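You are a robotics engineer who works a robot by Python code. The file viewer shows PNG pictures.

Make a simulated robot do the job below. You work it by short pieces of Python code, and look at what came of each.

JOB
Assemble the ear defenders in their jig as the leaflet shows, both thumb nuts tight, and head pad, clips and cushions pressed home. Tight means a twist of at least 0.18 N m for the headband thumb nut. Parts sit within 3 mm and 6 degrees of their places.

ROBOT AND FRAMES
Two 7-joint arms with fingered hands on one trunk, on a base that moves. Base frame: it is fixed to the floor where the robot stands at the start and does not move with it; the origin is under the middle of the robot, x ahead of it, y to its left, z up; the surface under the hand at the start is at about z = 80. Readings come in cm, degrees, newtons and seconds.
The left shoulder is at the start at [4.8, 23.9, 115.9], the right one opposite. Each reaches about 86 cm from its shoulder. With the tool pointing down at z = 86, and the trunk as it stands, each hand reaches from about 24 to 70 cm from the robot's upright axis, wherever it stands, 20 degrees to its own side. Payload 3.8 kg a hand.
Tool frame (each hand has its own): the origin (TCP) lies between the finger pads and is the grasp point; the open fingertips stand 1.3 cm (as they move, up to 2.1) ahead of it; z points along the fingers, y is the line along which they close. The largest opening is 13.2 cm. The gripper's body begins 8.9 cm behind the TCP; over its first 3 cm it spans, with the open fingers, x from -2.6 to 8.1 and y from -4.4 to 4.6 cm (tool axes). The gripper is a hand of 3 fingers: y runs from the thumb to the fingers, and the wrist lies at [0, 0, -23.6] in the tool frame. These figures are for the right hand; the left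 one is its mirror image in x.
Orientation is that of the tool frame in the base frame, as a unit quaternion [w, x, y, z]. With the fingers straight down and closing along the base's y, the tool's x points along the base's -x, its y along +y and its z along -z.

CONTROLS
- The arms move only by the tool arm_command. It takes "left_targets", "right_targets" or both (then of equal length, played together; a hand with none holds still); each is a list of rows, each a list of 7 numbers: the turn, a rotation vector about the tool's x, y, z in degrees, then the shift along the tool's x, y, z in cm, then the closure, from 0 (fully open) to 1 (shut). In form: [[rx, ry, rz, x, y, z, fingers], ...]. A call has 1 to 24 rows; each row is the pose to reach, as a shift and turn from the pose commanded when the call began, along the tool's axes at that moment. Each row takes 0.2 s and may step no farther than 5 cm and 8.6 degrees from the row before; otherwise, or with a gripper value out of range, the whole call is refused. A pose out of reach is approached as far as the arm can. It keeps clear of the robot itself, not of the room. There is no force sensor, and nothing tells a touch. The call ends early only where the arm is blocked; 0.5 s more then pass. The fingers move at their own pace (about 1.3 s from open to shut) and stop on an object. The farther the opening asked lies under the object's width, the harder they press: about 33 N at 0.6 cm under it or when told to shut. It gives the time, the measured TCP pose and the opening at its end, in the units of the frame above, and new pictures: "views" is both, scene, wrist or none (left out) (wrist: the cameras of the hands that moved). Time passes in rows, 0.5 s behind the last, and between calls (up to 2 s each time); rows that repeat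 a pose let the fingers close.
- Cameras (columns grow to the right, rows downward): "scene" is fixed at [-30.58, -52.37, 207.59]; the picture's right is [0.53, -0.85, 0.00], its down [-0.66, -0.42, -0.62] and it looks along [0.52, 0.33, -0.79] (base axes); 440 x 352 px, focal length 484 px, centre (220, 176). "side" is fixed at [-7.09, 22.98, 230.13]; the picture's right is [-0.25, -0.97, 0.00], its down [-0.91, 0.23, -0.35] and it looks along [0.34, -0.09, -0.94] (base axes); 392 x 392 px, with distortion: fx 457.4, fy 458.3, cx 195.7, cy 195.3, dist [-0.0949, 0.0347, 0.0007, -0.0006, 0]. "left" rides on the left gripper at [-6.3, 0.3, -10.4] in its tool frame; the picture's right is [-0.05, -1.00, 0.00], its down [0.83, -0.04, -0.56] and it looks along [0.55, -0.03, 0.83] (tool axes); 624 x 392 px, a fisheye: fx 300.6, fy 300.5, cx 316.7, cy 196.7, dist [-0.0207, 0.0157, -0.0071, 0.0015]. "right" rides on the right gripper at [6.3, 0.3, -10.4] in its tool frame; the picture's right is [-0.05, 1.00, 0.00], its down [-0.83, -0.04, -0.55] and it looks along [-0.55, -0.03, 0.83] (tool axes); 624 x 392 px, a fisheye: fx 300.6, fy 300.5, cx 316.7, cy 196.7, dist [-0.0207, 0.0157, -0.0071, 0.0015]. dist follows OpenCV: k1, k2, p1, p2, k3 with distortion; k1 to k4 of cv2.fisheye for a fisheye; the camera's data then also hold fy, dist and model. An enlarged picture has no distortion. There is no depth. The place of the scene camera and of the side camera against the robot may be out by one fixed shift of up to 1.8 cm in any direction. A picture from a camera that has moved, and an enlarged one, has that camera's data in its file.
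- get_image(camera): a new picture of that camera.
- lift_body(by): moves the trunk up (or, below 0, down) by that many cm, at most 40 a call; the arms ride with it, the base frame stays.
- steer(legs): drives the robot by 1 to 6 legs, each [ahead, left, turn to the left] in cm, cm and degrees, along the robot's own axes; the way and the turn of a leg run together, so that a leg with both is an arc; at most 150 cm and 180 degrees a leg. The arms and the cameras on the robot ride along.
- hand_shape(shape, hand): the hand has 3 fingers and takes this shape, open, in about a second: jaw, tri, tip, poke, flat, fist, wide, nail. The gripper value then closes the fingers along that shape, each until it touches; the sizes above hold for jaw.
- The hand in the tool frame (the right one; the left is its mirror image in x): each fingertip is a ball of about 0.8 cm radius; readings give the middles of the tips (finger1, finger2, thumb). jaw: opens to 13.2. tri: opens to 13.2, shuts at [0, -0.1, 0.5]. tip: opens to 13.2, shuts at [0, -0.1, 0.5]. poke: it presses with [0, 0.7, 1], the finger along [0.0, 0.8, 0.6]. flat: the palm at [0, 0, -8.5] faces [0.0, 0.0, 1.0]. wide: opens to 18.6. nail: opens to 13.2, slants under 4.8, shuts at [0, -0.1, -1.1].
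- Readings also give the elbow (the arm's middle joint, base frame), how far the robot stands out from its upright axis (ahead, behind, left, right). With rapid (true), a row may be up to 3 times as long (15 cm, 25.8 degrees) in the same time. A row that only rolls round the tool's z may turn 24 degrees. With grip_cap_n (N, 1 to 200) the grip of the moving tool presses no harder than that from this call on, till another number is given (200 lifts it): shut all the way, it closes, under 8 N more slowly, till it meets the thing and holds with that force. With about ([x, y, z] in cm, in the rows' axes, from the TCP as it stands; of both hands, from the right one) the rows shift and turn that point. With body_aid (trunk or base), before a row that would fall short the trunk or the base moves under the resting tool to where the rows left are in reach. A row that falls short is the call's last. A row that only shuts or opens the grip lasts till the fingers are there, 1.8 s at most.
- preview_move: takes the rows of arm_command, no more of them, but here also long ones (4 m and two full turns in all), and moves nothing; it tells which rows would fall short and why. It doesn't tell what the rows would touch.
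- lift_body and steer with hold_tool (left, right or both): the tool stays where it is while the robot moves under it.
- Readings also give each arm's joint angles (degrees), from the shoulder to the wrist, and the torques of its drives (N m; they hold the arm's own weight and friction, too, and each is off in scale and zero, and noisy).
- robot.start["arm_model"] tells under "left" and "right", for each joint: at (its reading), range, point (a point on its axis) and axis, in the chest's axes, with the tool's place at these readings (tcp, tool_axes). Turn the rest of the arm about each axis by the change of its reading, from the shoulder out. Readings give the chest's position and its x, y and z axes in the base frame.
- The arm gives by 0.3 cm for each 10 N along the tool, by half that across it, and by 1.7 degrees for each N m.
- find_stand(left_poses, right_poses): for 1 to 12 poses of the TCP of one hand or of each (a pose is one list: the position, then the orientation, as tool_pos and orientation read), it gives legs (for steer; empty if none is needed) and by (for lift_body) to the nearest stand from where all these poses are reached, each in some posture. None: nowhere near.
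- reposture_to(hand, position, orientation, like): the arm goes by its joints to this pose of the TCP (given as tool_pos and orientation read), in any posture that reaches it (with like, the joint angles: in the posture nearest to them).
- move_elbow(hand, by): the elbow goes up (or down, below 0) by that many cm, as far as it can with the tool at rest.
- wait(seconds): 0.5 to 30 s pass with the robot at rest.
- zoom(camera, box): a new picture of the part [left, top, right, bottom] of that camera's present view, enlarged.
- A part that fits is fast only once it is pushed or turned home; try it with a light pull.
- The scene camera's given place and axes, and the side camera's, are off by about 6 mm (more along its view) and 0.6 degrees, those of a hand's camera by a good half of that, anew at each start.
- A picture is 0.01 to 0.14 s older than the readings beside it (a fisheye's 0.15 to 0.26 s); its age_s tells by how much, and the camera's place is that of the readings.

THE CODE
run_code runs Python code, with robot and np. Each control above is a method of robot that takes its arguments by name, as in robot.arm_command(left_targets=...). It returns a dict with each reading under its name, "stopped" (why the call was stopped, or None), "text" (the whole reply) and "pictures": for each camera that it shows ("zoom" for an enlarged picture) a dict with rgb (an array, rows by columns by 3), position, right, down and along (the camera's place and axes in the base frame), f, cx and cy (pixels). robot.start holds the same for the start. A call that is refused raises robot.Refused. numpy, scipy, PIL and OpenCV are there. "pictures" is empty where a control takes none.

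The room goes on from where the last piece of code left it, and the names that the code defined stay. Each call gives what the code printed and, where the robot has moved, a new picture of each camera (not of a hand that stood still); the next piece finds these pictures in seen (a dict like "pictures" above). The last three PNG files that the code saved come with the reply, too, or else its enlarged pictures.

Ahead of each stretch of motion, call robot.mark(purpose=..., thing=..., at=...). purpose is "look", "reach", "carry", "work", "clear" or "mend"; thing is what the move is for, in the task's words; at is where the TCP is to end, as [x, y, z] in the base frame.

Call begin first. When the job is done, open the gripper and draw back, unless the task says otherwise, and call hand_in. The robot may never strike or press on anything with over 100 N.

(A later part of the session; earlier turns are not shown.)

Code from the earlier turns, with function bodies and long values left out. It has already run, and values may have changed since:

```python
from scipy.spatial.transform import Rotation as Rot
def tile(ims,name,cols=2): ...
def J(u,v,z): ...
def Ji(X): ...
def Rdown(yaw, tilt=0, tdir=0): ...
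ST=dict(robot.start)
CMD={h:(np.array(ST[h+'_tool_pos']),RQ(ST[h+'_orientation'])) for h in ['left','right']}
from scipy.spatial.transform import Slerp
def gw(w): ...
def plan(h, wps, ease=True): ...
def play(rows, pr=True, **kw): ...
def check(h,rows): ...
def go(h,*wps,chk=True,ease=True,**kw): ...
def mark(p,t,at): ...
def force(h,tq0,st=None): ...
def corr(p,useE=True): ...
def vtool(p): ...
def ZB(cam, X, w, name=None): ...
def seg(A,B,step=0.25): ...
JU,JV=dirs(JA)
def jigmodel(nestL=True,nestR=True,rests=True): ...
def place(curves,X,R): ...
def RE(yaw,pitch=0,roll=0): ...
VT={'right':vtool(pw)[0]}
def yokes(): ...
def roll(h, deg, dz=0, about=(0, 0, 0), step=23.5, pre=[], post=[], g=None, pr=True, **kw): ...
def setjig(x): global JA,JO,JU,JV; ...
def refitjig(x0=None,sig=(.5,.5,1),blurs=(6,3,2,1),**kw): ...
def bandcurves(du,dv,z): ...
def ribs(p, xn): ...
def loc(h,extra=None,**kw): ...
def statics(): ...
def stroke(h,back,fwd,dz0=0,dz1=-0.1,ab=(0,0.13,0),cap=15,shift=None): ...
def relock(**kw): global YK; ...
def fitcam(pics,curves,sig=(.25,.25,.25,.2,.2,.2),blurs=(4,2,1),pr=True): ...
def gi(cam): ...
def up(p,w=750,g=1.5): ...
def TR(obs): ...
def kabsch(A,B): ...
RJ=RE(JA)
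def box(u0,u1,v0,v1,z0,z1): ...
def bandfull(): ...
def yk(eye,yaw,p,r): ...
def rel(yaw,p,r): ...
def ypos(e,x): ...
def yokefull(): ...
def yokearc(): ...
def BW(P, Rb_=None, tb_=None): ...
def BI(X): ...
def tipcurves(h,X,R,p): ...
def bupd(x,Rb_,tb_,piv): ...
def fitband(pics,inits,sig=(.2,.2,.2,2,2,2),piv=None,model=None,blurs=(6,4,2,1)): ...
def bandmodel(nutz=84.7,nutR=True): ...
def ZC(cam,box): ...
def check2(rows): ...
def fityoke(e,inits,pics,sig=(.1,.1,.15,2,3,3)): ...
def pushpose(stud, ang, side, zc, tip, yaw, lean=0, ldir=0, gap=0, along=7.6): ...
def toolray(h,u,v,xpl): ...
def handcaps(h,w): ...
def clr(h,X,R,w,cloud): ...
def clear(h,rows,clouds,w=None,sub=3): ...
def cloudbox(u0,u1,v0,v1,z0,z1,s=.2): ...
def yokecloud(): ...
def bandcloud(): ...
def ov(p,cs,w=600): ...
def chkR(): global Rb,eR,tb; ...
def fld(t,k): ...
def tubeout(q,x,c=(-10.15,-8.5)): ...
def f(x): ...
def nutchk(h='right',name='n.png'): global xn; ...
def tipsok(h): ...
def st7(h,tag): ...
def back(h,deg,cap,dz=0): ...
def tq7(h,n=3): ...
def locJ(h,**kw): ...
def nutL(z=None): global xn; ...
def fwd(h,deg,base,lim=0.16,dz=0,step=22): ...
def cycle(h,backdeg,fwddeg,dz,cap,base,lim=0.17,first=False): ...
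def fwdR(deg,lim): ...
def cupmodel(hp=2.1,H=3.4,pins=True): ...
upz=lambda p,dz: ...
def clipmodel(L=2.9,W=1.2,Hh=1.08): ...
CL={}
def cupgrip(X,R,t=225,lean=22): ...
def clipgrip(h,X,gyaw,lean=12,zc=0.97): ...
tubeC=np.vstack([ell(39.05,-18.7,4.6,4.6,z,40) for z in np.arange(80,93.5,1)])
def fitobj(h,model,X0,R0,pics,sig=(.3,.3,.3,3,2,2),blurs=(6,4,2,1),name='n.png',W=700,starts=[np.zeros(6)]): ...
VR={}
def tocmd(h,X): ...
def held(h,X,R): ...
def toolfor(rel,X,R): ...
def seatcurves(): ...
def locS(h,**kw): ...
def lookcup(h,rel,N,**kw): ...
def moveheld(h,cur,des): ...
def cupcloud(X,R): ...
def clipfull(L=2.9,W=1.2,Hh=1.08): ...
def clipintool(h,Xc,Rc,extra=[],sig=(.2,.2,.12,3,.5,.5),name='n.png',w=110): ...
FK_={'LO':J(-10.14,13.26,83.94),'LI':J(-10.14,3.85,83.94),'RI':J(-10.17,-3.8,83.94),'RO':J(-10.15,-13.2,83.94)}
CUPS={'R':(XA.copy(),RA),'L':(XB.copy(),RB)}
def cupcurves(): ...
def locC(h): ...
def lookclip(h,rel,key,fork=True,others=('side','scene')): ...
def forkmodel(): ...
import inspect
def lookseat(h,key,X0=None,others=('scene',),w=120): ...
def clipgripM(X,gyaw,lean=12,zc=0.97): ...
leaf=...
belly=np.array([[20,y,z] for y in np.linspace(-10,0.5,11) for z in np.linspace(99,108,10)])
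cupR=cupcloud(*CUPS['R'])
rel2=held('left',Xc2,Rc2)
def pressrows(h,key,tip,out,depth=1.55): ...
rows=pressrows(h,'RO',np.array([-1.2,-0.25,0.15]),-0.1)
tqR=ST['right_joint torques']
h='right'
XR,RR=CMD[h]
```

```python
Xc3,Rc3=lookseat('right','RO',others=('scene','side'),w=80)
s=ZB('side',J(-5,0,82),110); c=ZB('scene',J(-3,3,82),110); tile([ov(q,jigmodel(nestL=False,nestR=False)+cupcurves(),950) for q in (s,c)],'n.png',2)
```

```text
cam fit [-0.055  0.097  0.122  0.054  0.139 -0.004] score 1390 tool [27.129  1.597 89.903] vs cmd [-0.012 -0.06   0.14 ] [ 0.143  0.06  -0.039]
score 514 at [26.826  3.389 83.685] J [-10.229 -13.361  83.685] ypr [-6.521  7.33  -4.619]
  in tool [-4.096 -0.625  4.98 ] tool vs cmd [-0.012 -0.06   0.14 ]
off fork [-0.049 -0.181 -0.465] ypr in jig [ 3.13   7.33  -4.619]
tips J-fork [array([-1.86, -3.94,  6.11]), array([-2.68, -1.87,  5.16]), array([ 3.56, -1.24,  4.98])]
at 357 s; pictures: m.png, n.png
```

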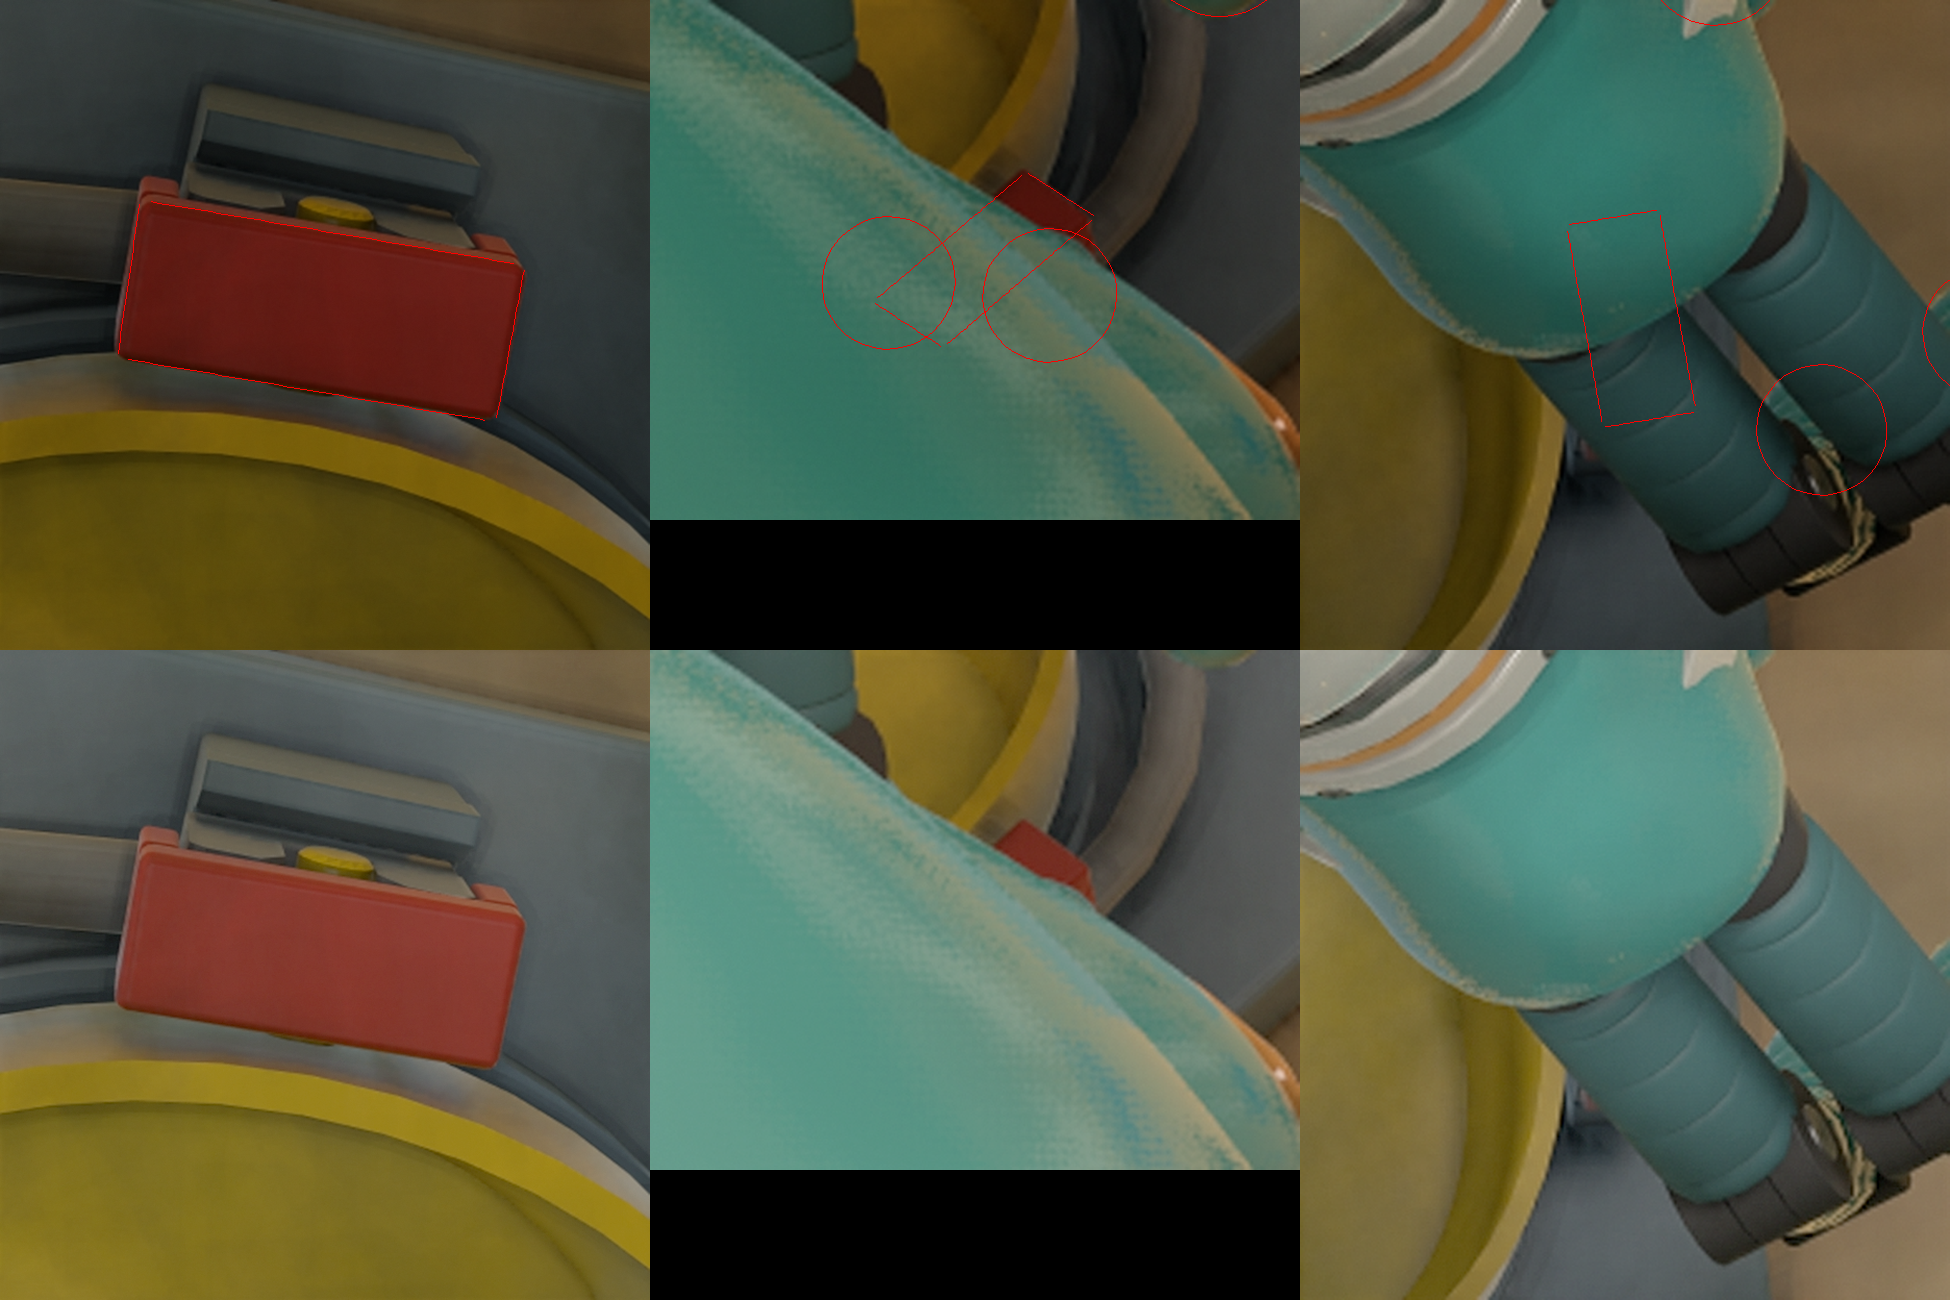

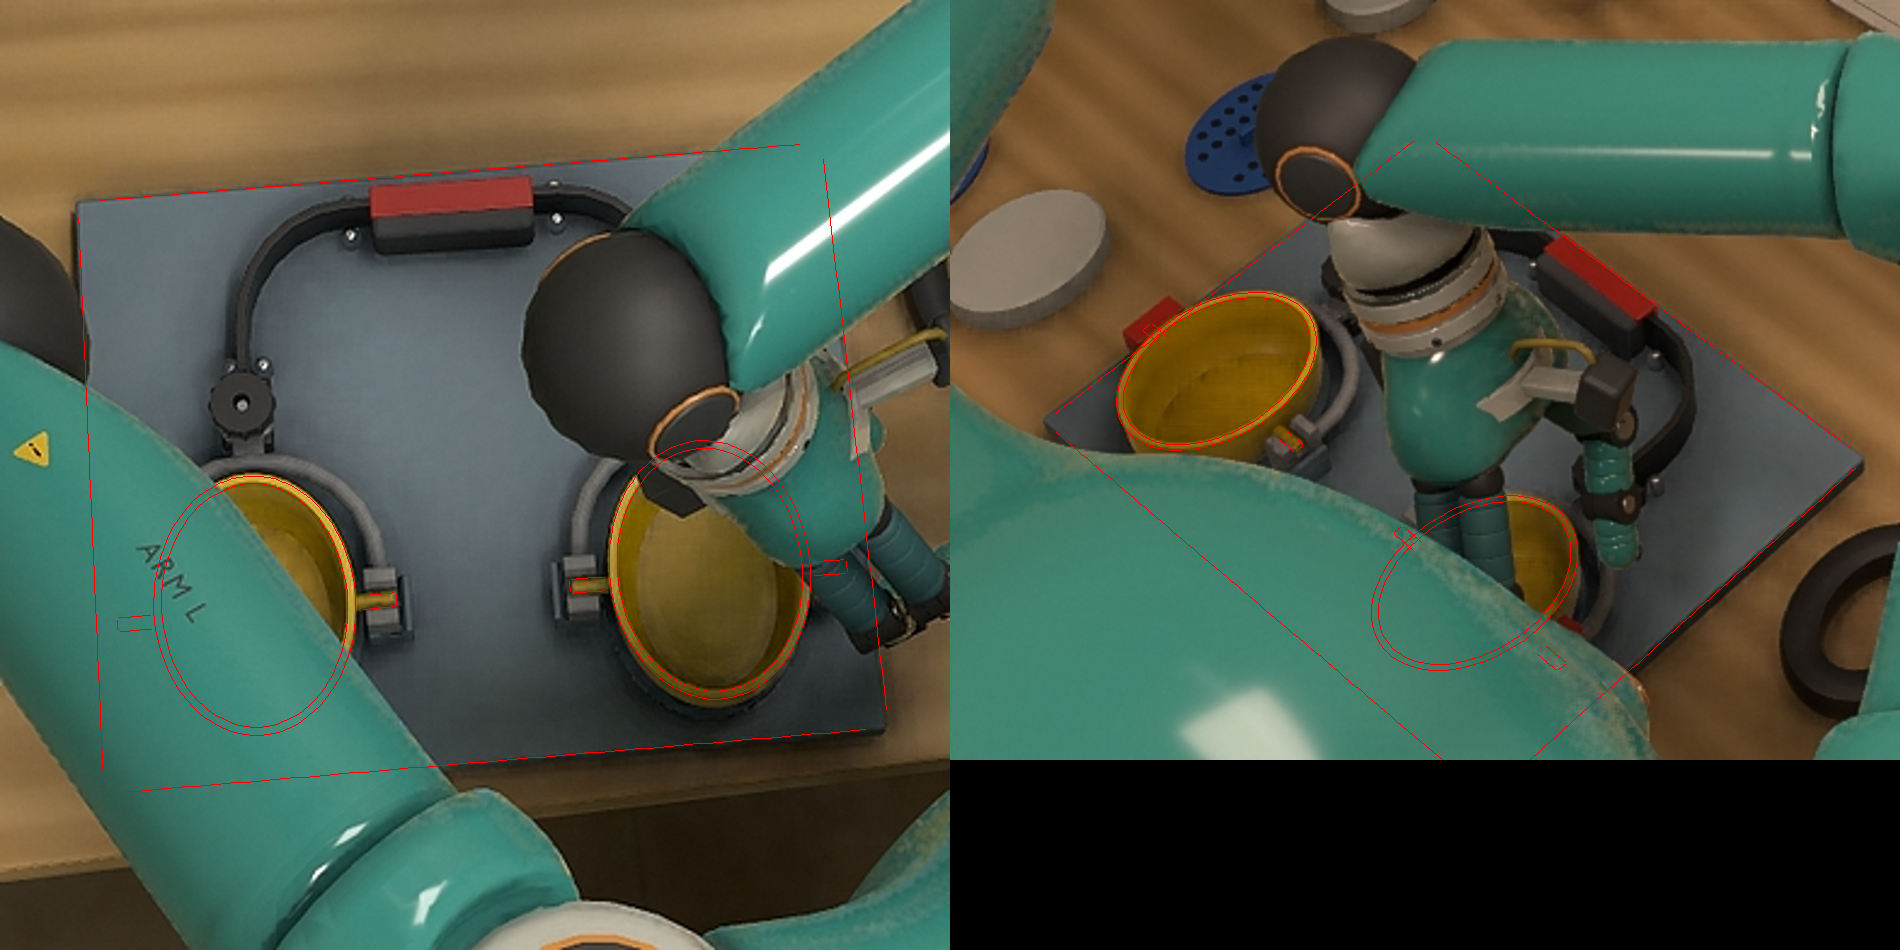

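```python
b=ZB('right',FK_['RO']+[0,0,0]-0.4*JV,56); F=FK_['RO']
legs=[np.array([[a_*1.4,b_*.6,1.08],[a_*1.4,b_*.6,0]]) for a_ in(1,-1) for b_ in (1,-1)]
tile([up(b,950,1.9),ov(b,place(clipfull(2.8)+legs,F-[0,0,0.73],RJ)+place(forkmodel(),F,RJ),950)],'n.png',2); print(Ji(corr(b)['position'])-Ji(F))
```

```text
[ 2.107 -3.483 17.512]
at 357 s; pictures: n.png
```

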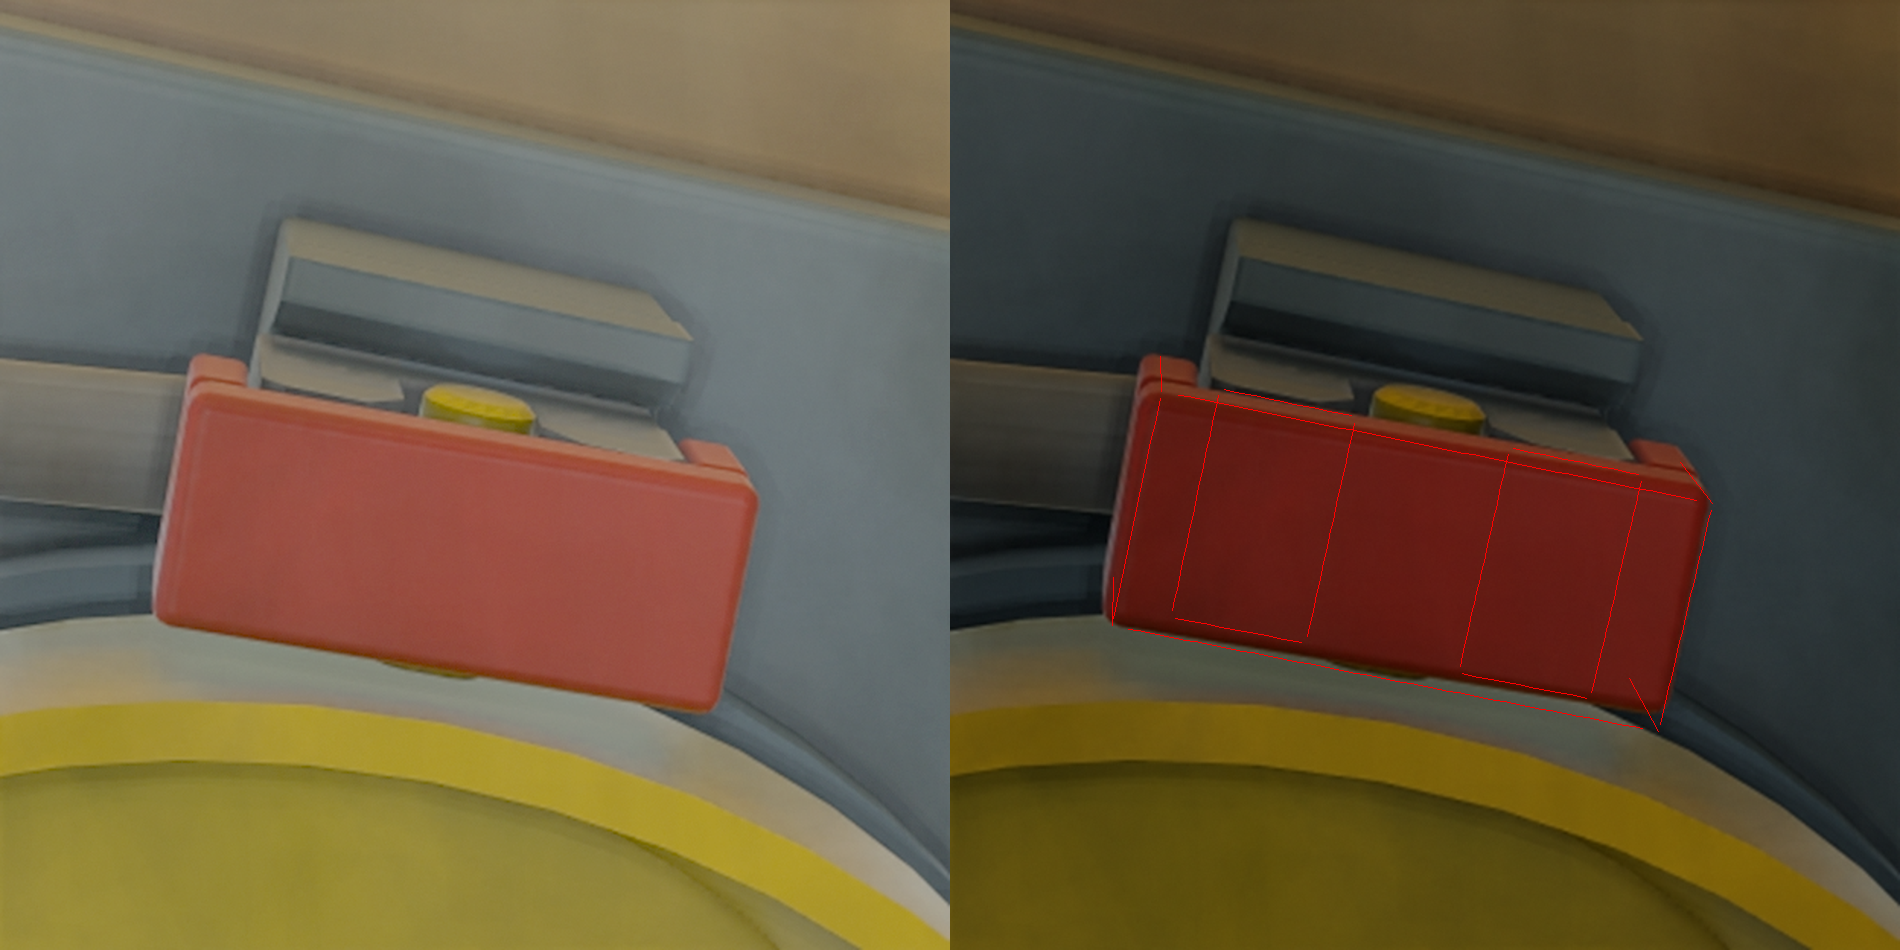

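```python
s=ZC('side',[292,40,392,150]); c=ZC('scene',[330,140,440,270]); tile([up(s,900,1.2),up(c,850,1.2)],'n.png',2); print(s['rgb'].shape,c['rgb'].shape)
```

```text
(392, 392, 3) (352, 440, 3)
at 357 s; pictures: n.png
```

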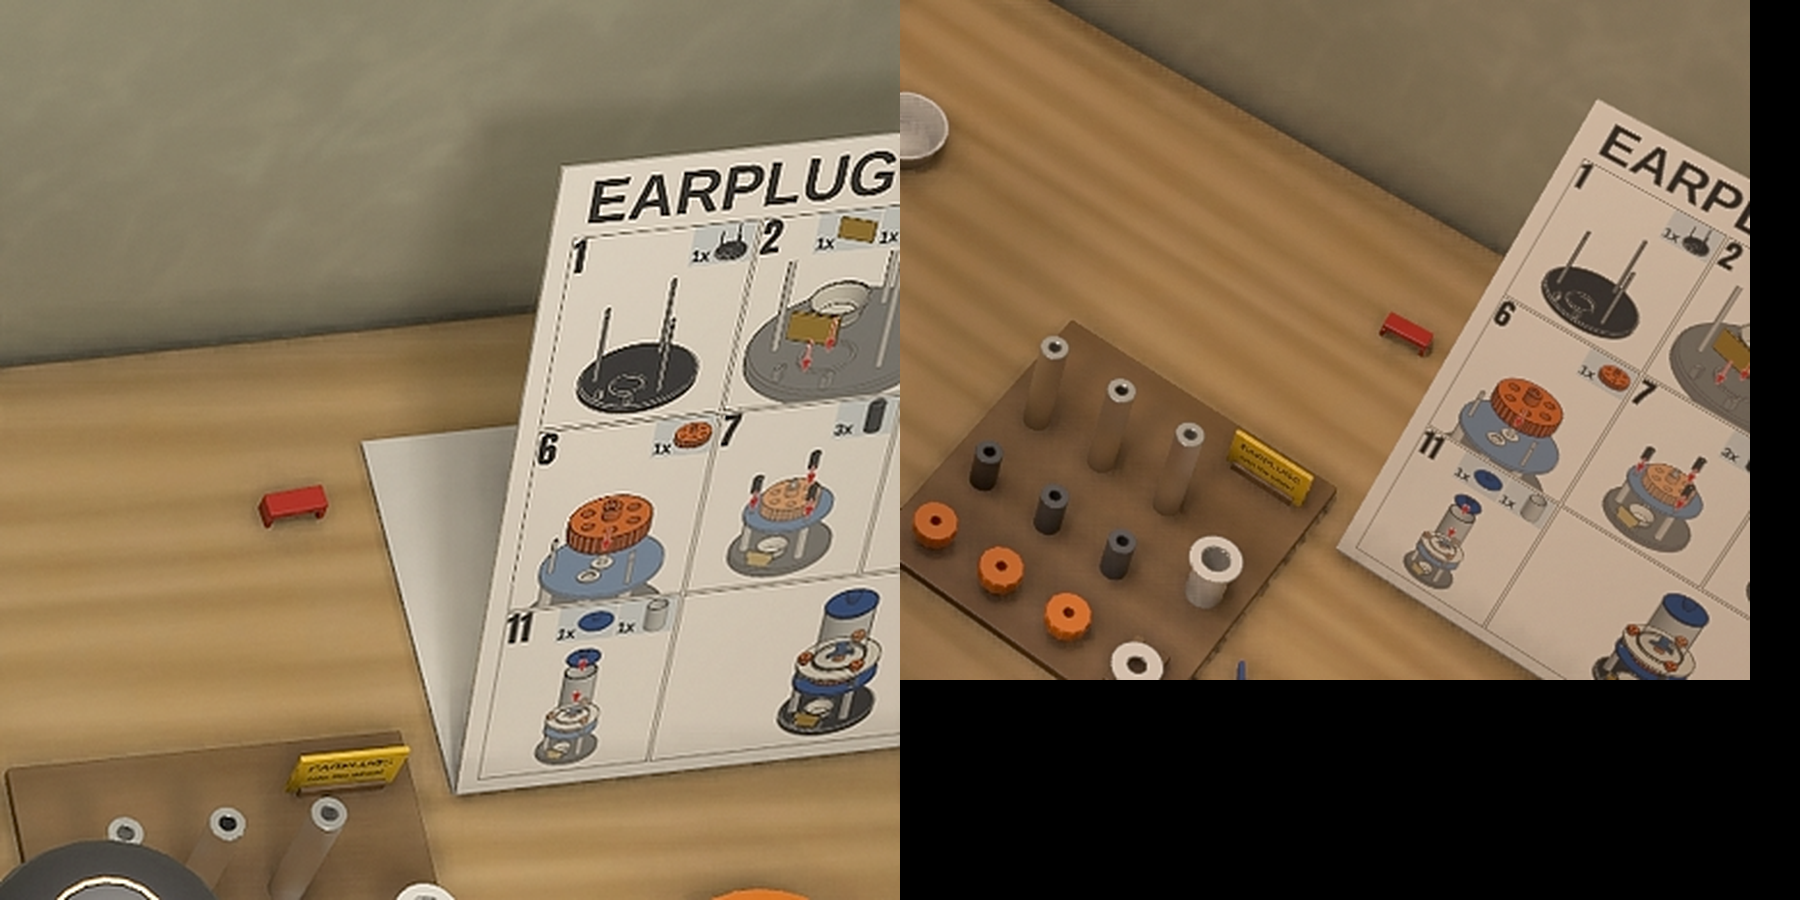

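```python
B2,e1=TR([(s,(457,793),900),(c,(1338-900,549),850)]); T2,e2=TR([(s,(562,166),900),(c,(1597-900,100),850)])
def onz(p,uv,W,z):
    q=corr(p); sc=p['rgb'].shape[1]/W; d=np.array(q['along'])+np.array(q['right'])*(uv[0]*sc-q['cx'])/q['f']+np.array(q['down'])*(uv[1]*sc-q['cy'])/q['f']; return q['position']+d*(z-q['position'][2])/d[2]
C2=onz(s,(361,441),900,80.2); B2r=onz(s,(900,748),900,B2[2]); print(B2,e1,T2,e2,C2,B2r)
P3,e=TR([(s,(328,813),900),(c,(1189-900,434),850)]); print('post',P3,e); print('sign',TR([(s,(409,748),900),(c,(1314-900,480),850)]))
ey=(B2r-B2)/np.linalg.norm(B2r-B2)
leaf2=np.array([B2+(T2-B2)*t+ey*k for t in np.linspace(0,1,60) for k in (0,.5,1,2,4,7,10,15,20)]+[B2+(C2-B2)*t+ey*k for t in np.linspace(0,1,40) for k in (0,.5,1,2,4)])
rack=np.array([[x,y,z] for x in np.linspace(40,61,22) for y in np.linspace(-47,-27,21) for z in (81,)]+[[x,y,z] for x in np.linspace(50,59,10) for y in np.linspace(-45,-29,17) for z in (84,86,88)])
for G,ln in ((86.9+180,30),(86.9+180,24),(86.9+180,20)):
    Xg4,Rg4=clipgrip('right',CL['4'][:3],G,ln); print(G,ln,Xg4,'wrist',Xg4+Rg4.apply([0,0,-23.6]),clr('right',Xg4,Rg4,4.4,leaf2[:540]),clr('right',Xg4,Rg4,4.4,leaf2[540:]),clr('right',Xg4,Rg4,4.4,rack))
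    check('right',[(np.array([45,-30,100]),Slerp([0,1],Rot.concatenate([CMD['right'][1],Rg4]))(.6),.67),(Xg4+[0,0,2.4],Rg4,.67),(Xg4,Rg4,.67)])
```

```text
[ 55.345 -49.583  80.393] [0.01, 0.01] [ 70.433 -51.524 106.4  ] [0.04, 0.04] [ 74.443 -52.035  80.2  ] [ 52.396 -70.373  80.393]
post [ 52.549 -39.969  88.263] [0.01, 0.02]
sign (array([ 56.75 , -46.787,  83.527]), [0.0, 0.0])
266.9 30 [ 71.929 -47.326  81.666] wrist [ 60.147 -46.688 102.104] (np.float64(0.2864312537747127), 17) (np.float64(0.596417102880356), 5) (np.float64(4.894055848290142), 15)
3 rows; right hand would fall short: row 2, 3 (row 2: joint 3, 7 at its end (1 is at the shoulder); short by 27.7 cm and 30.0 degrees; another posture of the arm reaches the last pose; with body_aid the robot looks for a place from which the rows are in reach)
266.9 24 [ 72.    -47.33   81.635] wrist [ 62.416 -46.811 103.194] (np.float64(0.36311279695948473), 17) (np.float64(0.582411696532757), 5) (np.float64(6.146072884576442), 15)
3 rows; right hand would fall short: row 2, 3 (row 2: joint 7 at its end (1 is at the shoulder); short by 32.4 cm and 36.0 degrees; another posture of the arm reaches the last pose; with body_aid the robot looks for a place from which the rows are in reach)
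266.9 20 [ 72.046 -47.333  81.61 ] wrist [ 63.986 -46.896 103.786] (np.float64(0.4210896203128658), 17) (np.float64(0.5727438200900188), 5) (np.float64(6.978869058227381), 15)
3 rows; right hand would fall short: row 2, 3 (row 2: joint 7 at its end (1 is at the shoulder); short by 35.1 cm and 38.0 degrees; another posture of the arm reaches the last pose; with body_aid the robot looks for a place from which the rows are in reach)
at 357 s; pictures: scene, side
```

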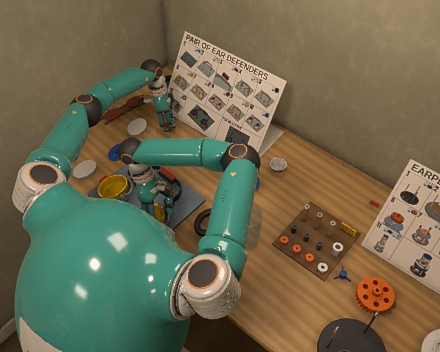

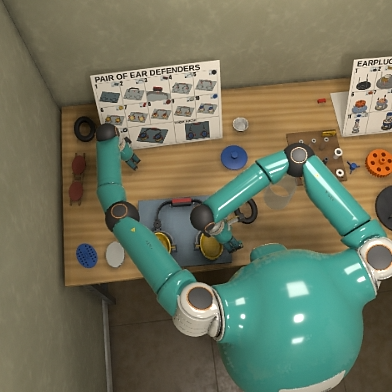

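```python
def clipgripMR(X,gyaw,lean=12,zc=0.97,side=0):
    Rt=RE(gyaw)*RE(0,side,0)*Rdown(-106,lean,-90); mid=np.array([0.6,0.0,0.47])
    return np.array(X)+[0,0,zc]-Rt.apply(mid),Rt
for sd in (0,4,6):
    Xg4,Rg4=clipgripMR(CL['4'][:3],86.9,12,side=sd); print(sd,Xg4,'wrist',Xg4+Rg4.apply([0,0,-23.6]),'cam',Xg4+Rg4.apply([6.3,.3,-10.4]),clr('right',Xg4,Rg4,4.4,leaf2[:540]),clr('right',Xg4,Rg4,4.4,leaf2[540:]),clr('right',Xg4,Rg4,4.4,rack))
Xg4,Rg4=clipgripMR(CL['4'][:3],86.9,12,side=4)
XL,RL=CMD['left']; XR,RR=CMD['right']; sl=Slerp([0,1],Rot.concatenate([RR,Rg4]))
Rr=plan('right',[(np.array([30,-4,96.5]),sl(0.15),None,3.2,4),(np.array([42,-22,98]),sl(0.6),None,4,5),(np.array([56,-37,96]),Rg4,None,4,0)])
rel2=(rel2[0],CMD['left'][1].inv()*RE(13.6))
Xh,Rh=toolfor(rel2,FK_['LI']+[0,0,1.3]-0.08*JV,RJ); sl=Slerp([0,1],Rot.concatenate([RL,Rh])); print(Xh)
Lr=plan('left',[(XL+[0,0,2.2],None,1.0,0.9,0.8),(XL+[-7,-1.5,7.5],sl(0.2),None,3.2,4),(Xh+[5,0,3],sl(0.9),None,4,3),(Xh+[0,-0.1,1.5],Rh,None,2.4,1.0),(Xh,Rh,None,0.9,0)])
cupL=cupcloud(*CUPS['L'])
clear('right',Rr,{'tube':tubeC,'belly':belly,'rack':rack,'leaf2':leaf2},w=4.4); clear('left',Lr+[(Xh-[0,0,2],Rh,1.0)],{'leaf':leaf,'cupL':cupL,'cupR':cupR},w=2.5)
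ok=check2({'left':Lr,'right':Rr})
```

```text
0 [ 72.113 -47.668  81.55 ] wrist [ 67.214 -47.402 104.635] cam [ 64.229 -45.213  90.481] (np.float64(0.23298676842040278), 17) (np.float64(0.35567452613427053), 10) (np.float64(4.127548765728482), 16)
4 [ 72.115 -47.627  81.56 ] wrist [ 67.303 -45.754 104.589] cam [ 64.265 -44.555  90.328] (np.float64(1.6218839321871652), 17) (np.float64(0.5033721683130351), 10) (np.float64(4.100660713830635), 16)
6 [ 72.116 -47.606  81.564] wrist [ 67.347 -44.931 104.522] cam [ 64.282 -44.23   90.235] (np.float64(2.2892155107823013), 17) (np.float64(0.5875709363254377), 10) (np.float64(4.050594003833036), 16)
[29.905 19.82  87.15 ]
{'tube': (np.float64(2.82), 'cap', 5, 'row', 8.3), 'belly': (np.float64(2.79), 'cap', 3, 'row', 1.7), 'rack': (np.float64(6.44), 'cap', 0, 'row', 17.0), 'leaf2': (np.float64(12.18), 'cap', 10, 'row', 17.0)}
{'leaf': (np.float64(2.49), 'cap', 10, 'row', 0.3), 'cupL': (np.float64(0.4), 'cap', 10, 'row', 17.0), 'cupR': (np.float64(5.63), 'cap', 0, 'row', 17.0)}
17 rows; ['every row is in reach']
at 357 s; pictures: scene, side
```

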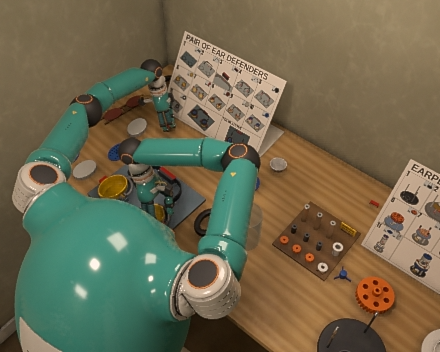

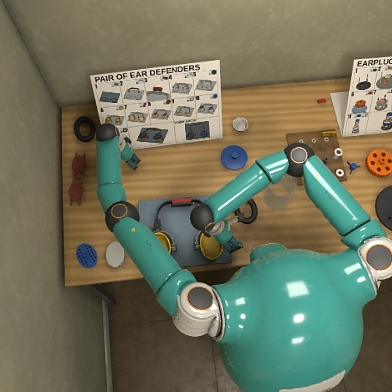

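```python
mark('carry','clip 2 to the left inner fork',Xh-[0,0,2])
r=play({'left':Lr,'right':Rr})
```

```text
t=360.9 left at [29.85 19.92 87.23] d=[-0.055  0.1    0.08 ] dR=[0.159 0.24  0.235] w=1.47 elbow=[16.13, 49.39, 119.71] v=30.2
   q=[71.2, 94.1, -68.7, 140.6, -89.4, 63.4, 68.9] tq=[7.32, 6.29, 5.02, 0.55, 0.18, -0.11, -0.19]
   tips=[[-1.2, 2.15, 0.47], [1.3, 0.35, 0.43], [0.01, -1.89, 0.45]]
t=360.9 right at [ 56.1  -36.94  95.93] d=[ 0.1   0.06 -0.07] dR=[ 0.164 -0.057  0.286] w=4.43 elbow=[26.64, -52.0, 122.42] v=-68.0
   q=[100.6, 76.8, -83.1, 95.6, 89.4, -76.6, -29.2] tq=[15.16, 5.02, 4.77, -0.47, -0.14, 0.19, -0.05]
   tips=[[1.24, 2.98, 0.43], [-1.19, 3.01, 0.54], [0.0, -3.15, 0.43]]
at 361 s; pictures: scene, right, left, side
```

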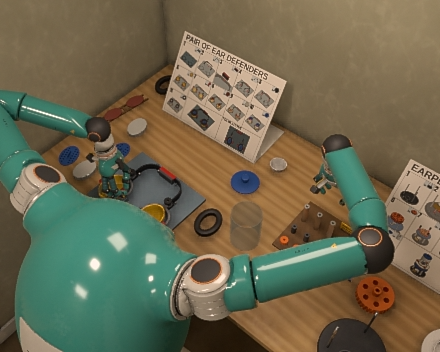

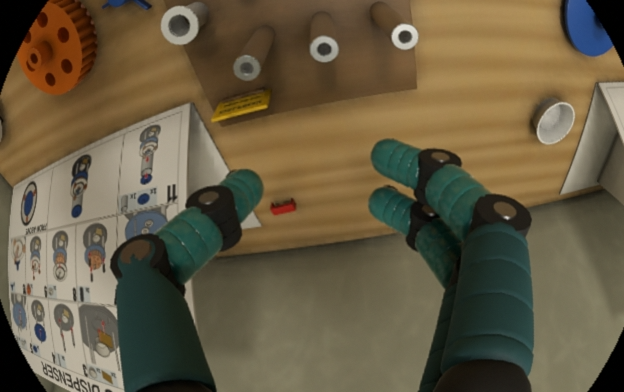

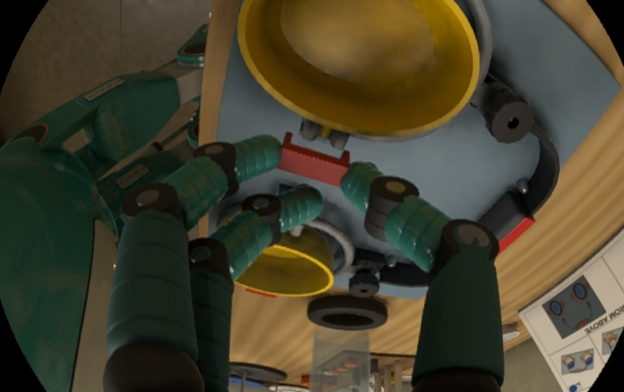

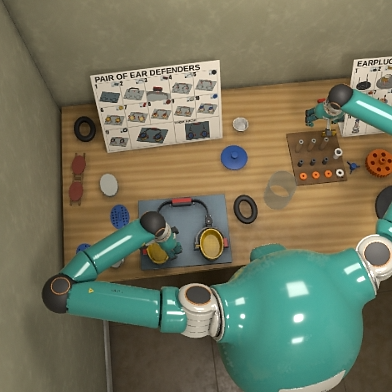

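```python
Xc2,Rc2=lookclip('left',rel2,'LI',others=('side','scene'))
s=ZB('side',FK_['RO'],16); c=ZB('scene',FK_['RO'],16); b=ZB('left',FK_['LI']+[0,0,.8],90); F=FK_['RO']
tile([ov(q,place(clipfull(2.8)+legs,F-[0,0,0.73],RJ),620) for q in (s,c)]+[up(b,620,1.7)],'n.png',3)
```

```text
cam fit [-0.133 -0.061  0.086  0.009  0.083 -0.075] score 2542 tool [29.544 19.901 87.233] vs cmd [-0.361  0.081  0.083] [0.098 0.191 0.163]
score 559 at [29.375 20.334 85.484] J [-10.557   3.771  85.484] ypr [-10.018  -0.148   5.689]
  in tool [-0.786  0.02   1.63 ] tool vs cmd [-0.361  0.081  0.083]
off fork [-0.397 -0.099  1.334] ypr in jig [-0.368 -0.148  5.689]
at 361 s; pictures: m.png, n.png
```

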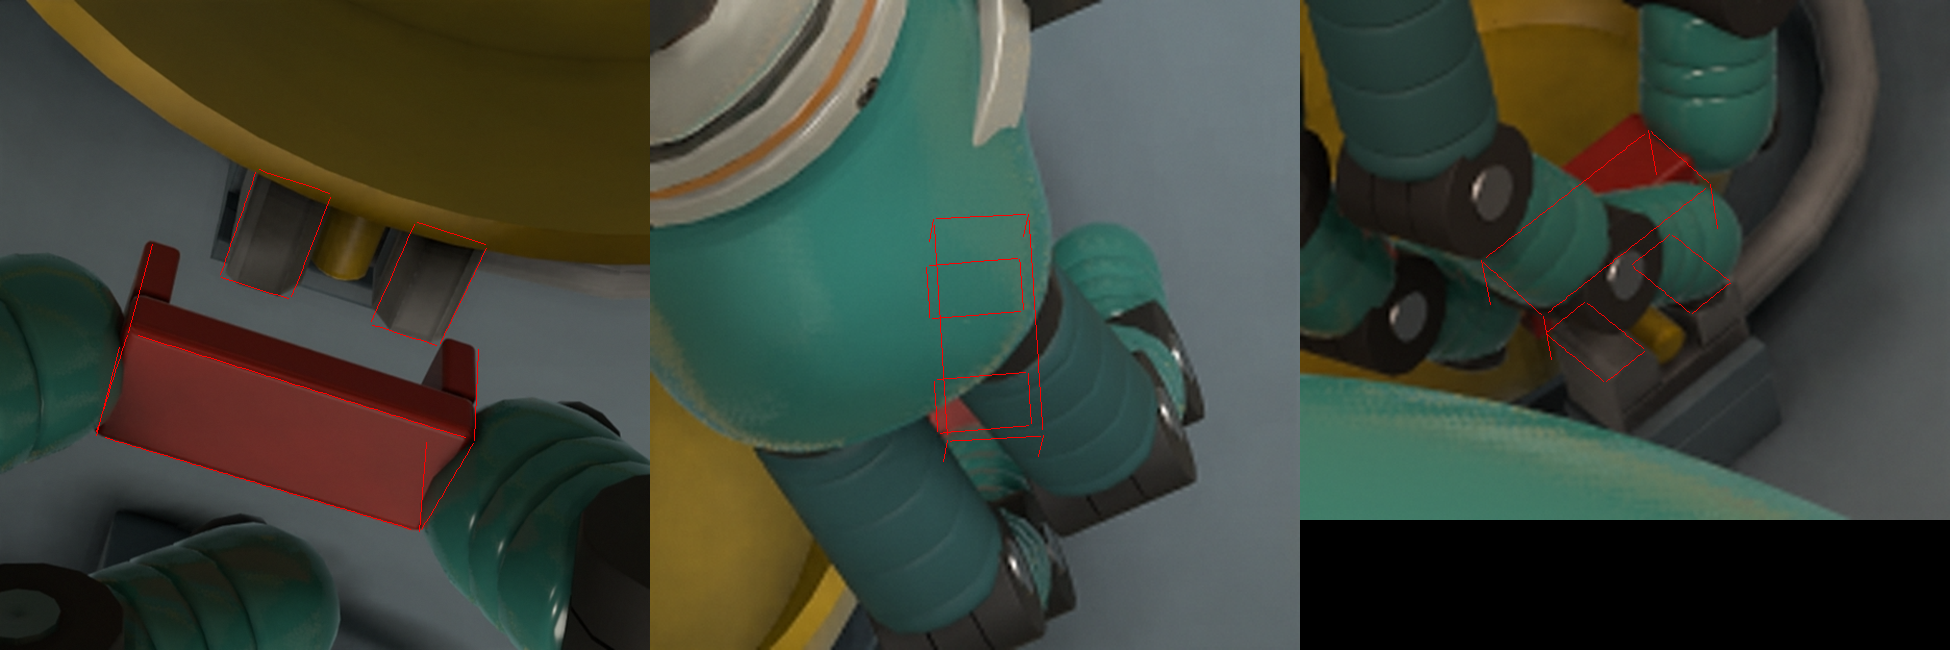

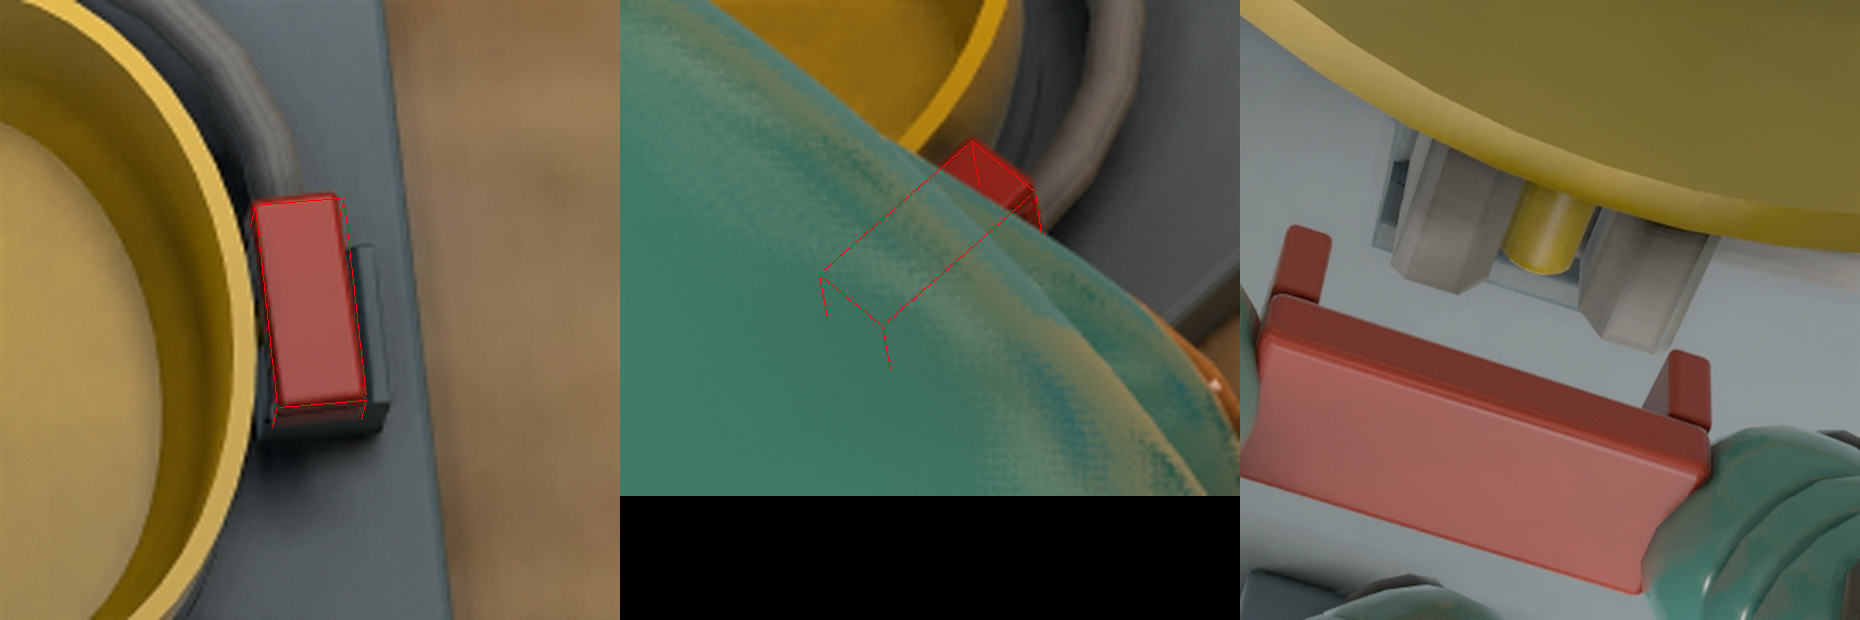

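```python
def clipM(L=2.8,W=1.18,H=1.05,t=0.25,b=0.3,s=1):
    # edges seen from the side s (y sign) and above
    y=s*W/2; S=lambda a,c:seg(np.array(a,float),np.array(c,float),.05)
    out=[S((-L/2+.08,-y,H),(L/2-.08,-y,H)),S((-L/2+t+.05,y,H-b),(L/2-t-.05,y,H-b))]
    for a in (1,-1):
        out+=[S((a*L/2,y,.06),(a*L/2,y,H-b)),S((a*(L/2-t),y,.06),(a*(L/2-t),y,H-b-.05)),S((a*(L/2-.04),y,0),(a*(L/2-t+.04),y,0))]
    return out
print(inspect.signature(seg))
def lookclipM(h,rel,key,s,others=('scene',),w=110):
    ps=locC(h); VR[h]=vtool(ps[0])[1]; X=VT[h]+VR[h].apply(rel[0]); R=VR[h]*rel[1]; F=FK_[key]
    p=ZB(h,(X+F)/2+[0,0,.5],w); ex=[ZB(c,F+[0,0,1],18) for c in others]
    X,R=fitobj(h,clipM(s=s),X,R,[p],sig=(.15,.15,.15,2,2,2),name=None,blurs=(4,2,1))
    print('off fork',Ji(X)-Ji(F),'ypr in jig',(RJ.inv()*R).as_euler('ZYX',degrees=True))
    tile([ov(q,place(clipM(s=s)+(clipfull(2.8,1.18,1.05) if q is not p else []),X,R)+place(forkmodel(),F,RJ),900) for q in [p]+ex],'m.png',2); return X,R
r0=held('left',Xc2+np.array([0.03,0.17,0.18]),RJ*RE(-0.4,0,1))
Xc2,Rc2=lookclipM('left',r0,'LI',1)
```

```text
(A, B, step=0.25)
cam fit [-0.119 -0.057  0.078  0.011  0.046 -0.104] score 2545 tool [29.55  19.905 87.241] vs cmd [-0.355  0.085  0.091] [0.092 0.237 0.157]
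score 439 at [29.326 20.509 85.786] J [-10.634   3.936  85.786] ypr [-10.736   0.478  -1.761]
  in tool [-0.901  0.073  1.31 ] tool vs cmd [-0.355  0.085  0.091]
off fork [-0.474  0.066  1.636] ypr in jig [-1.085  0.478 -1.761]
at 361 s; pictures: m.png
```

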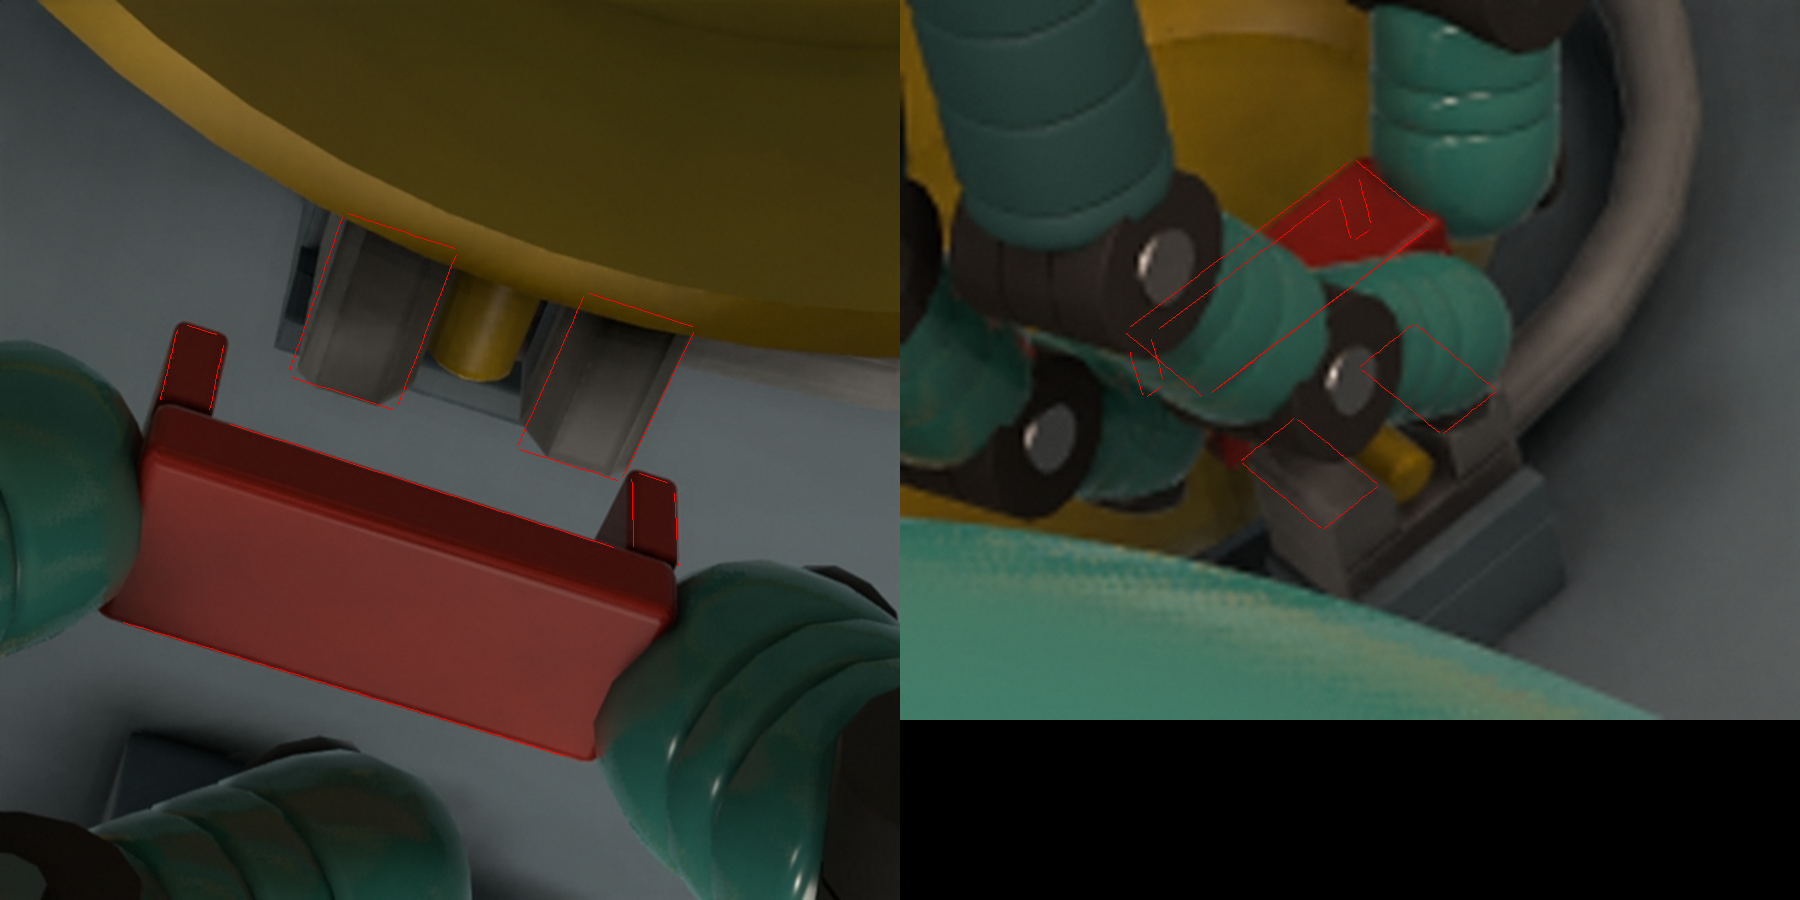

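```python
h='left'; rel2=held(h,Xc2,Rc2); des=(FK_['LI']-0.03*JV+np.array([0,0,0.28]),RJ*RE(0.3,0,-0.5))
Xn,Rn=moveheld(h,(Xc2,Rc2),des); print(Xn-CMD[h][0]); tq0=ST['left_joint torques']
r=go(h,(Xn+[0,0,0.7],Rn,None,0.5,0.2),(Xn,None,None,0.3,0),ease=False); print(force(h,tq0))
```

```text
[ 0.448 -0.198 -1.366]
4 rows; every row is in reach
t=362.6 left at [30.4  19.55 85.99] d=[ 0.047 -0.071  0.206] dR=[-0.359  0.009 -0.087] w=1.47 elbow=[17.59, 48.87, 118.91] v=29.9
   q=[72.0, 91.6, -72.0, 140.0, -94.1, 62.6, 72.6] tq=[7.67, 7.06, 5.46, 0.86, 0.18, -0.06, -0.18]
   tips=[[-1.2, 2.15, 0.47], [1.3, 0.35, 0.43], [0.01, -1.89, 0.45]]
[ 0.482 -0.931 -2.567  0.044  0.085 -0.027]
at 363 s; pictures: scene, left, side
```

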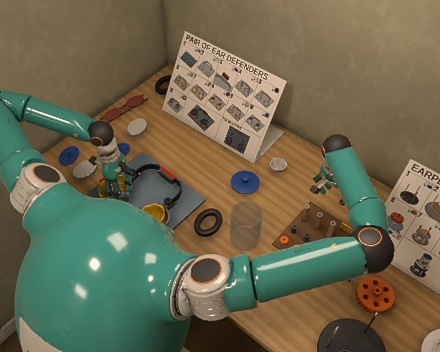

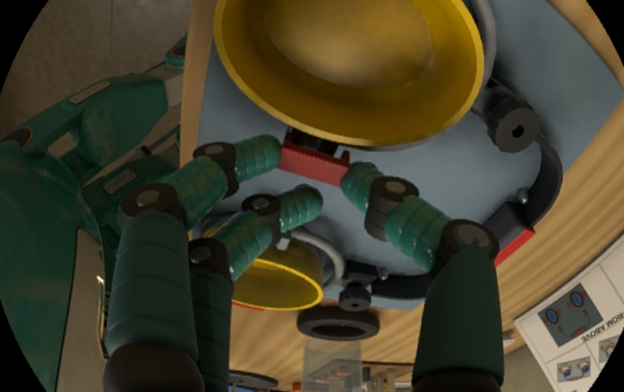

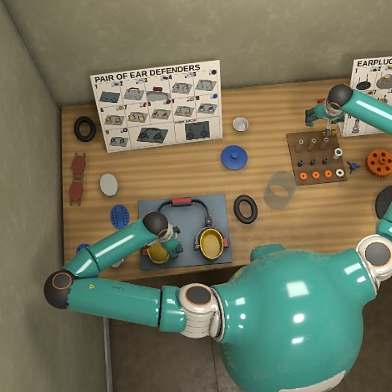

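```python
Xc2,Rc2=lookclipM('left',rel2,'LI',1,w=95)
```

```text
cam fit [-0.143 -0.151  0.18   0.153  0.07  -0.026] score 2311 tool [30.122 19.532 85.822] vs cmd [-0.232 -0.09   0.038] [-0.07  -0.1   -0.079]
score 393 at [29.897 20.235 84.462] J [-10.025   3.761  84.462] ypr [-9.896 -0.113 -0.298]
  in tool [-0.962  0.083  1.209] tool vs cmd [-0.232 -0.09   0.038]
off fork [ 0.135 -0.109  0.312] ypr in jig [-0.245 -0.113 -0.298]
at 363 s; pictures: m.png
```

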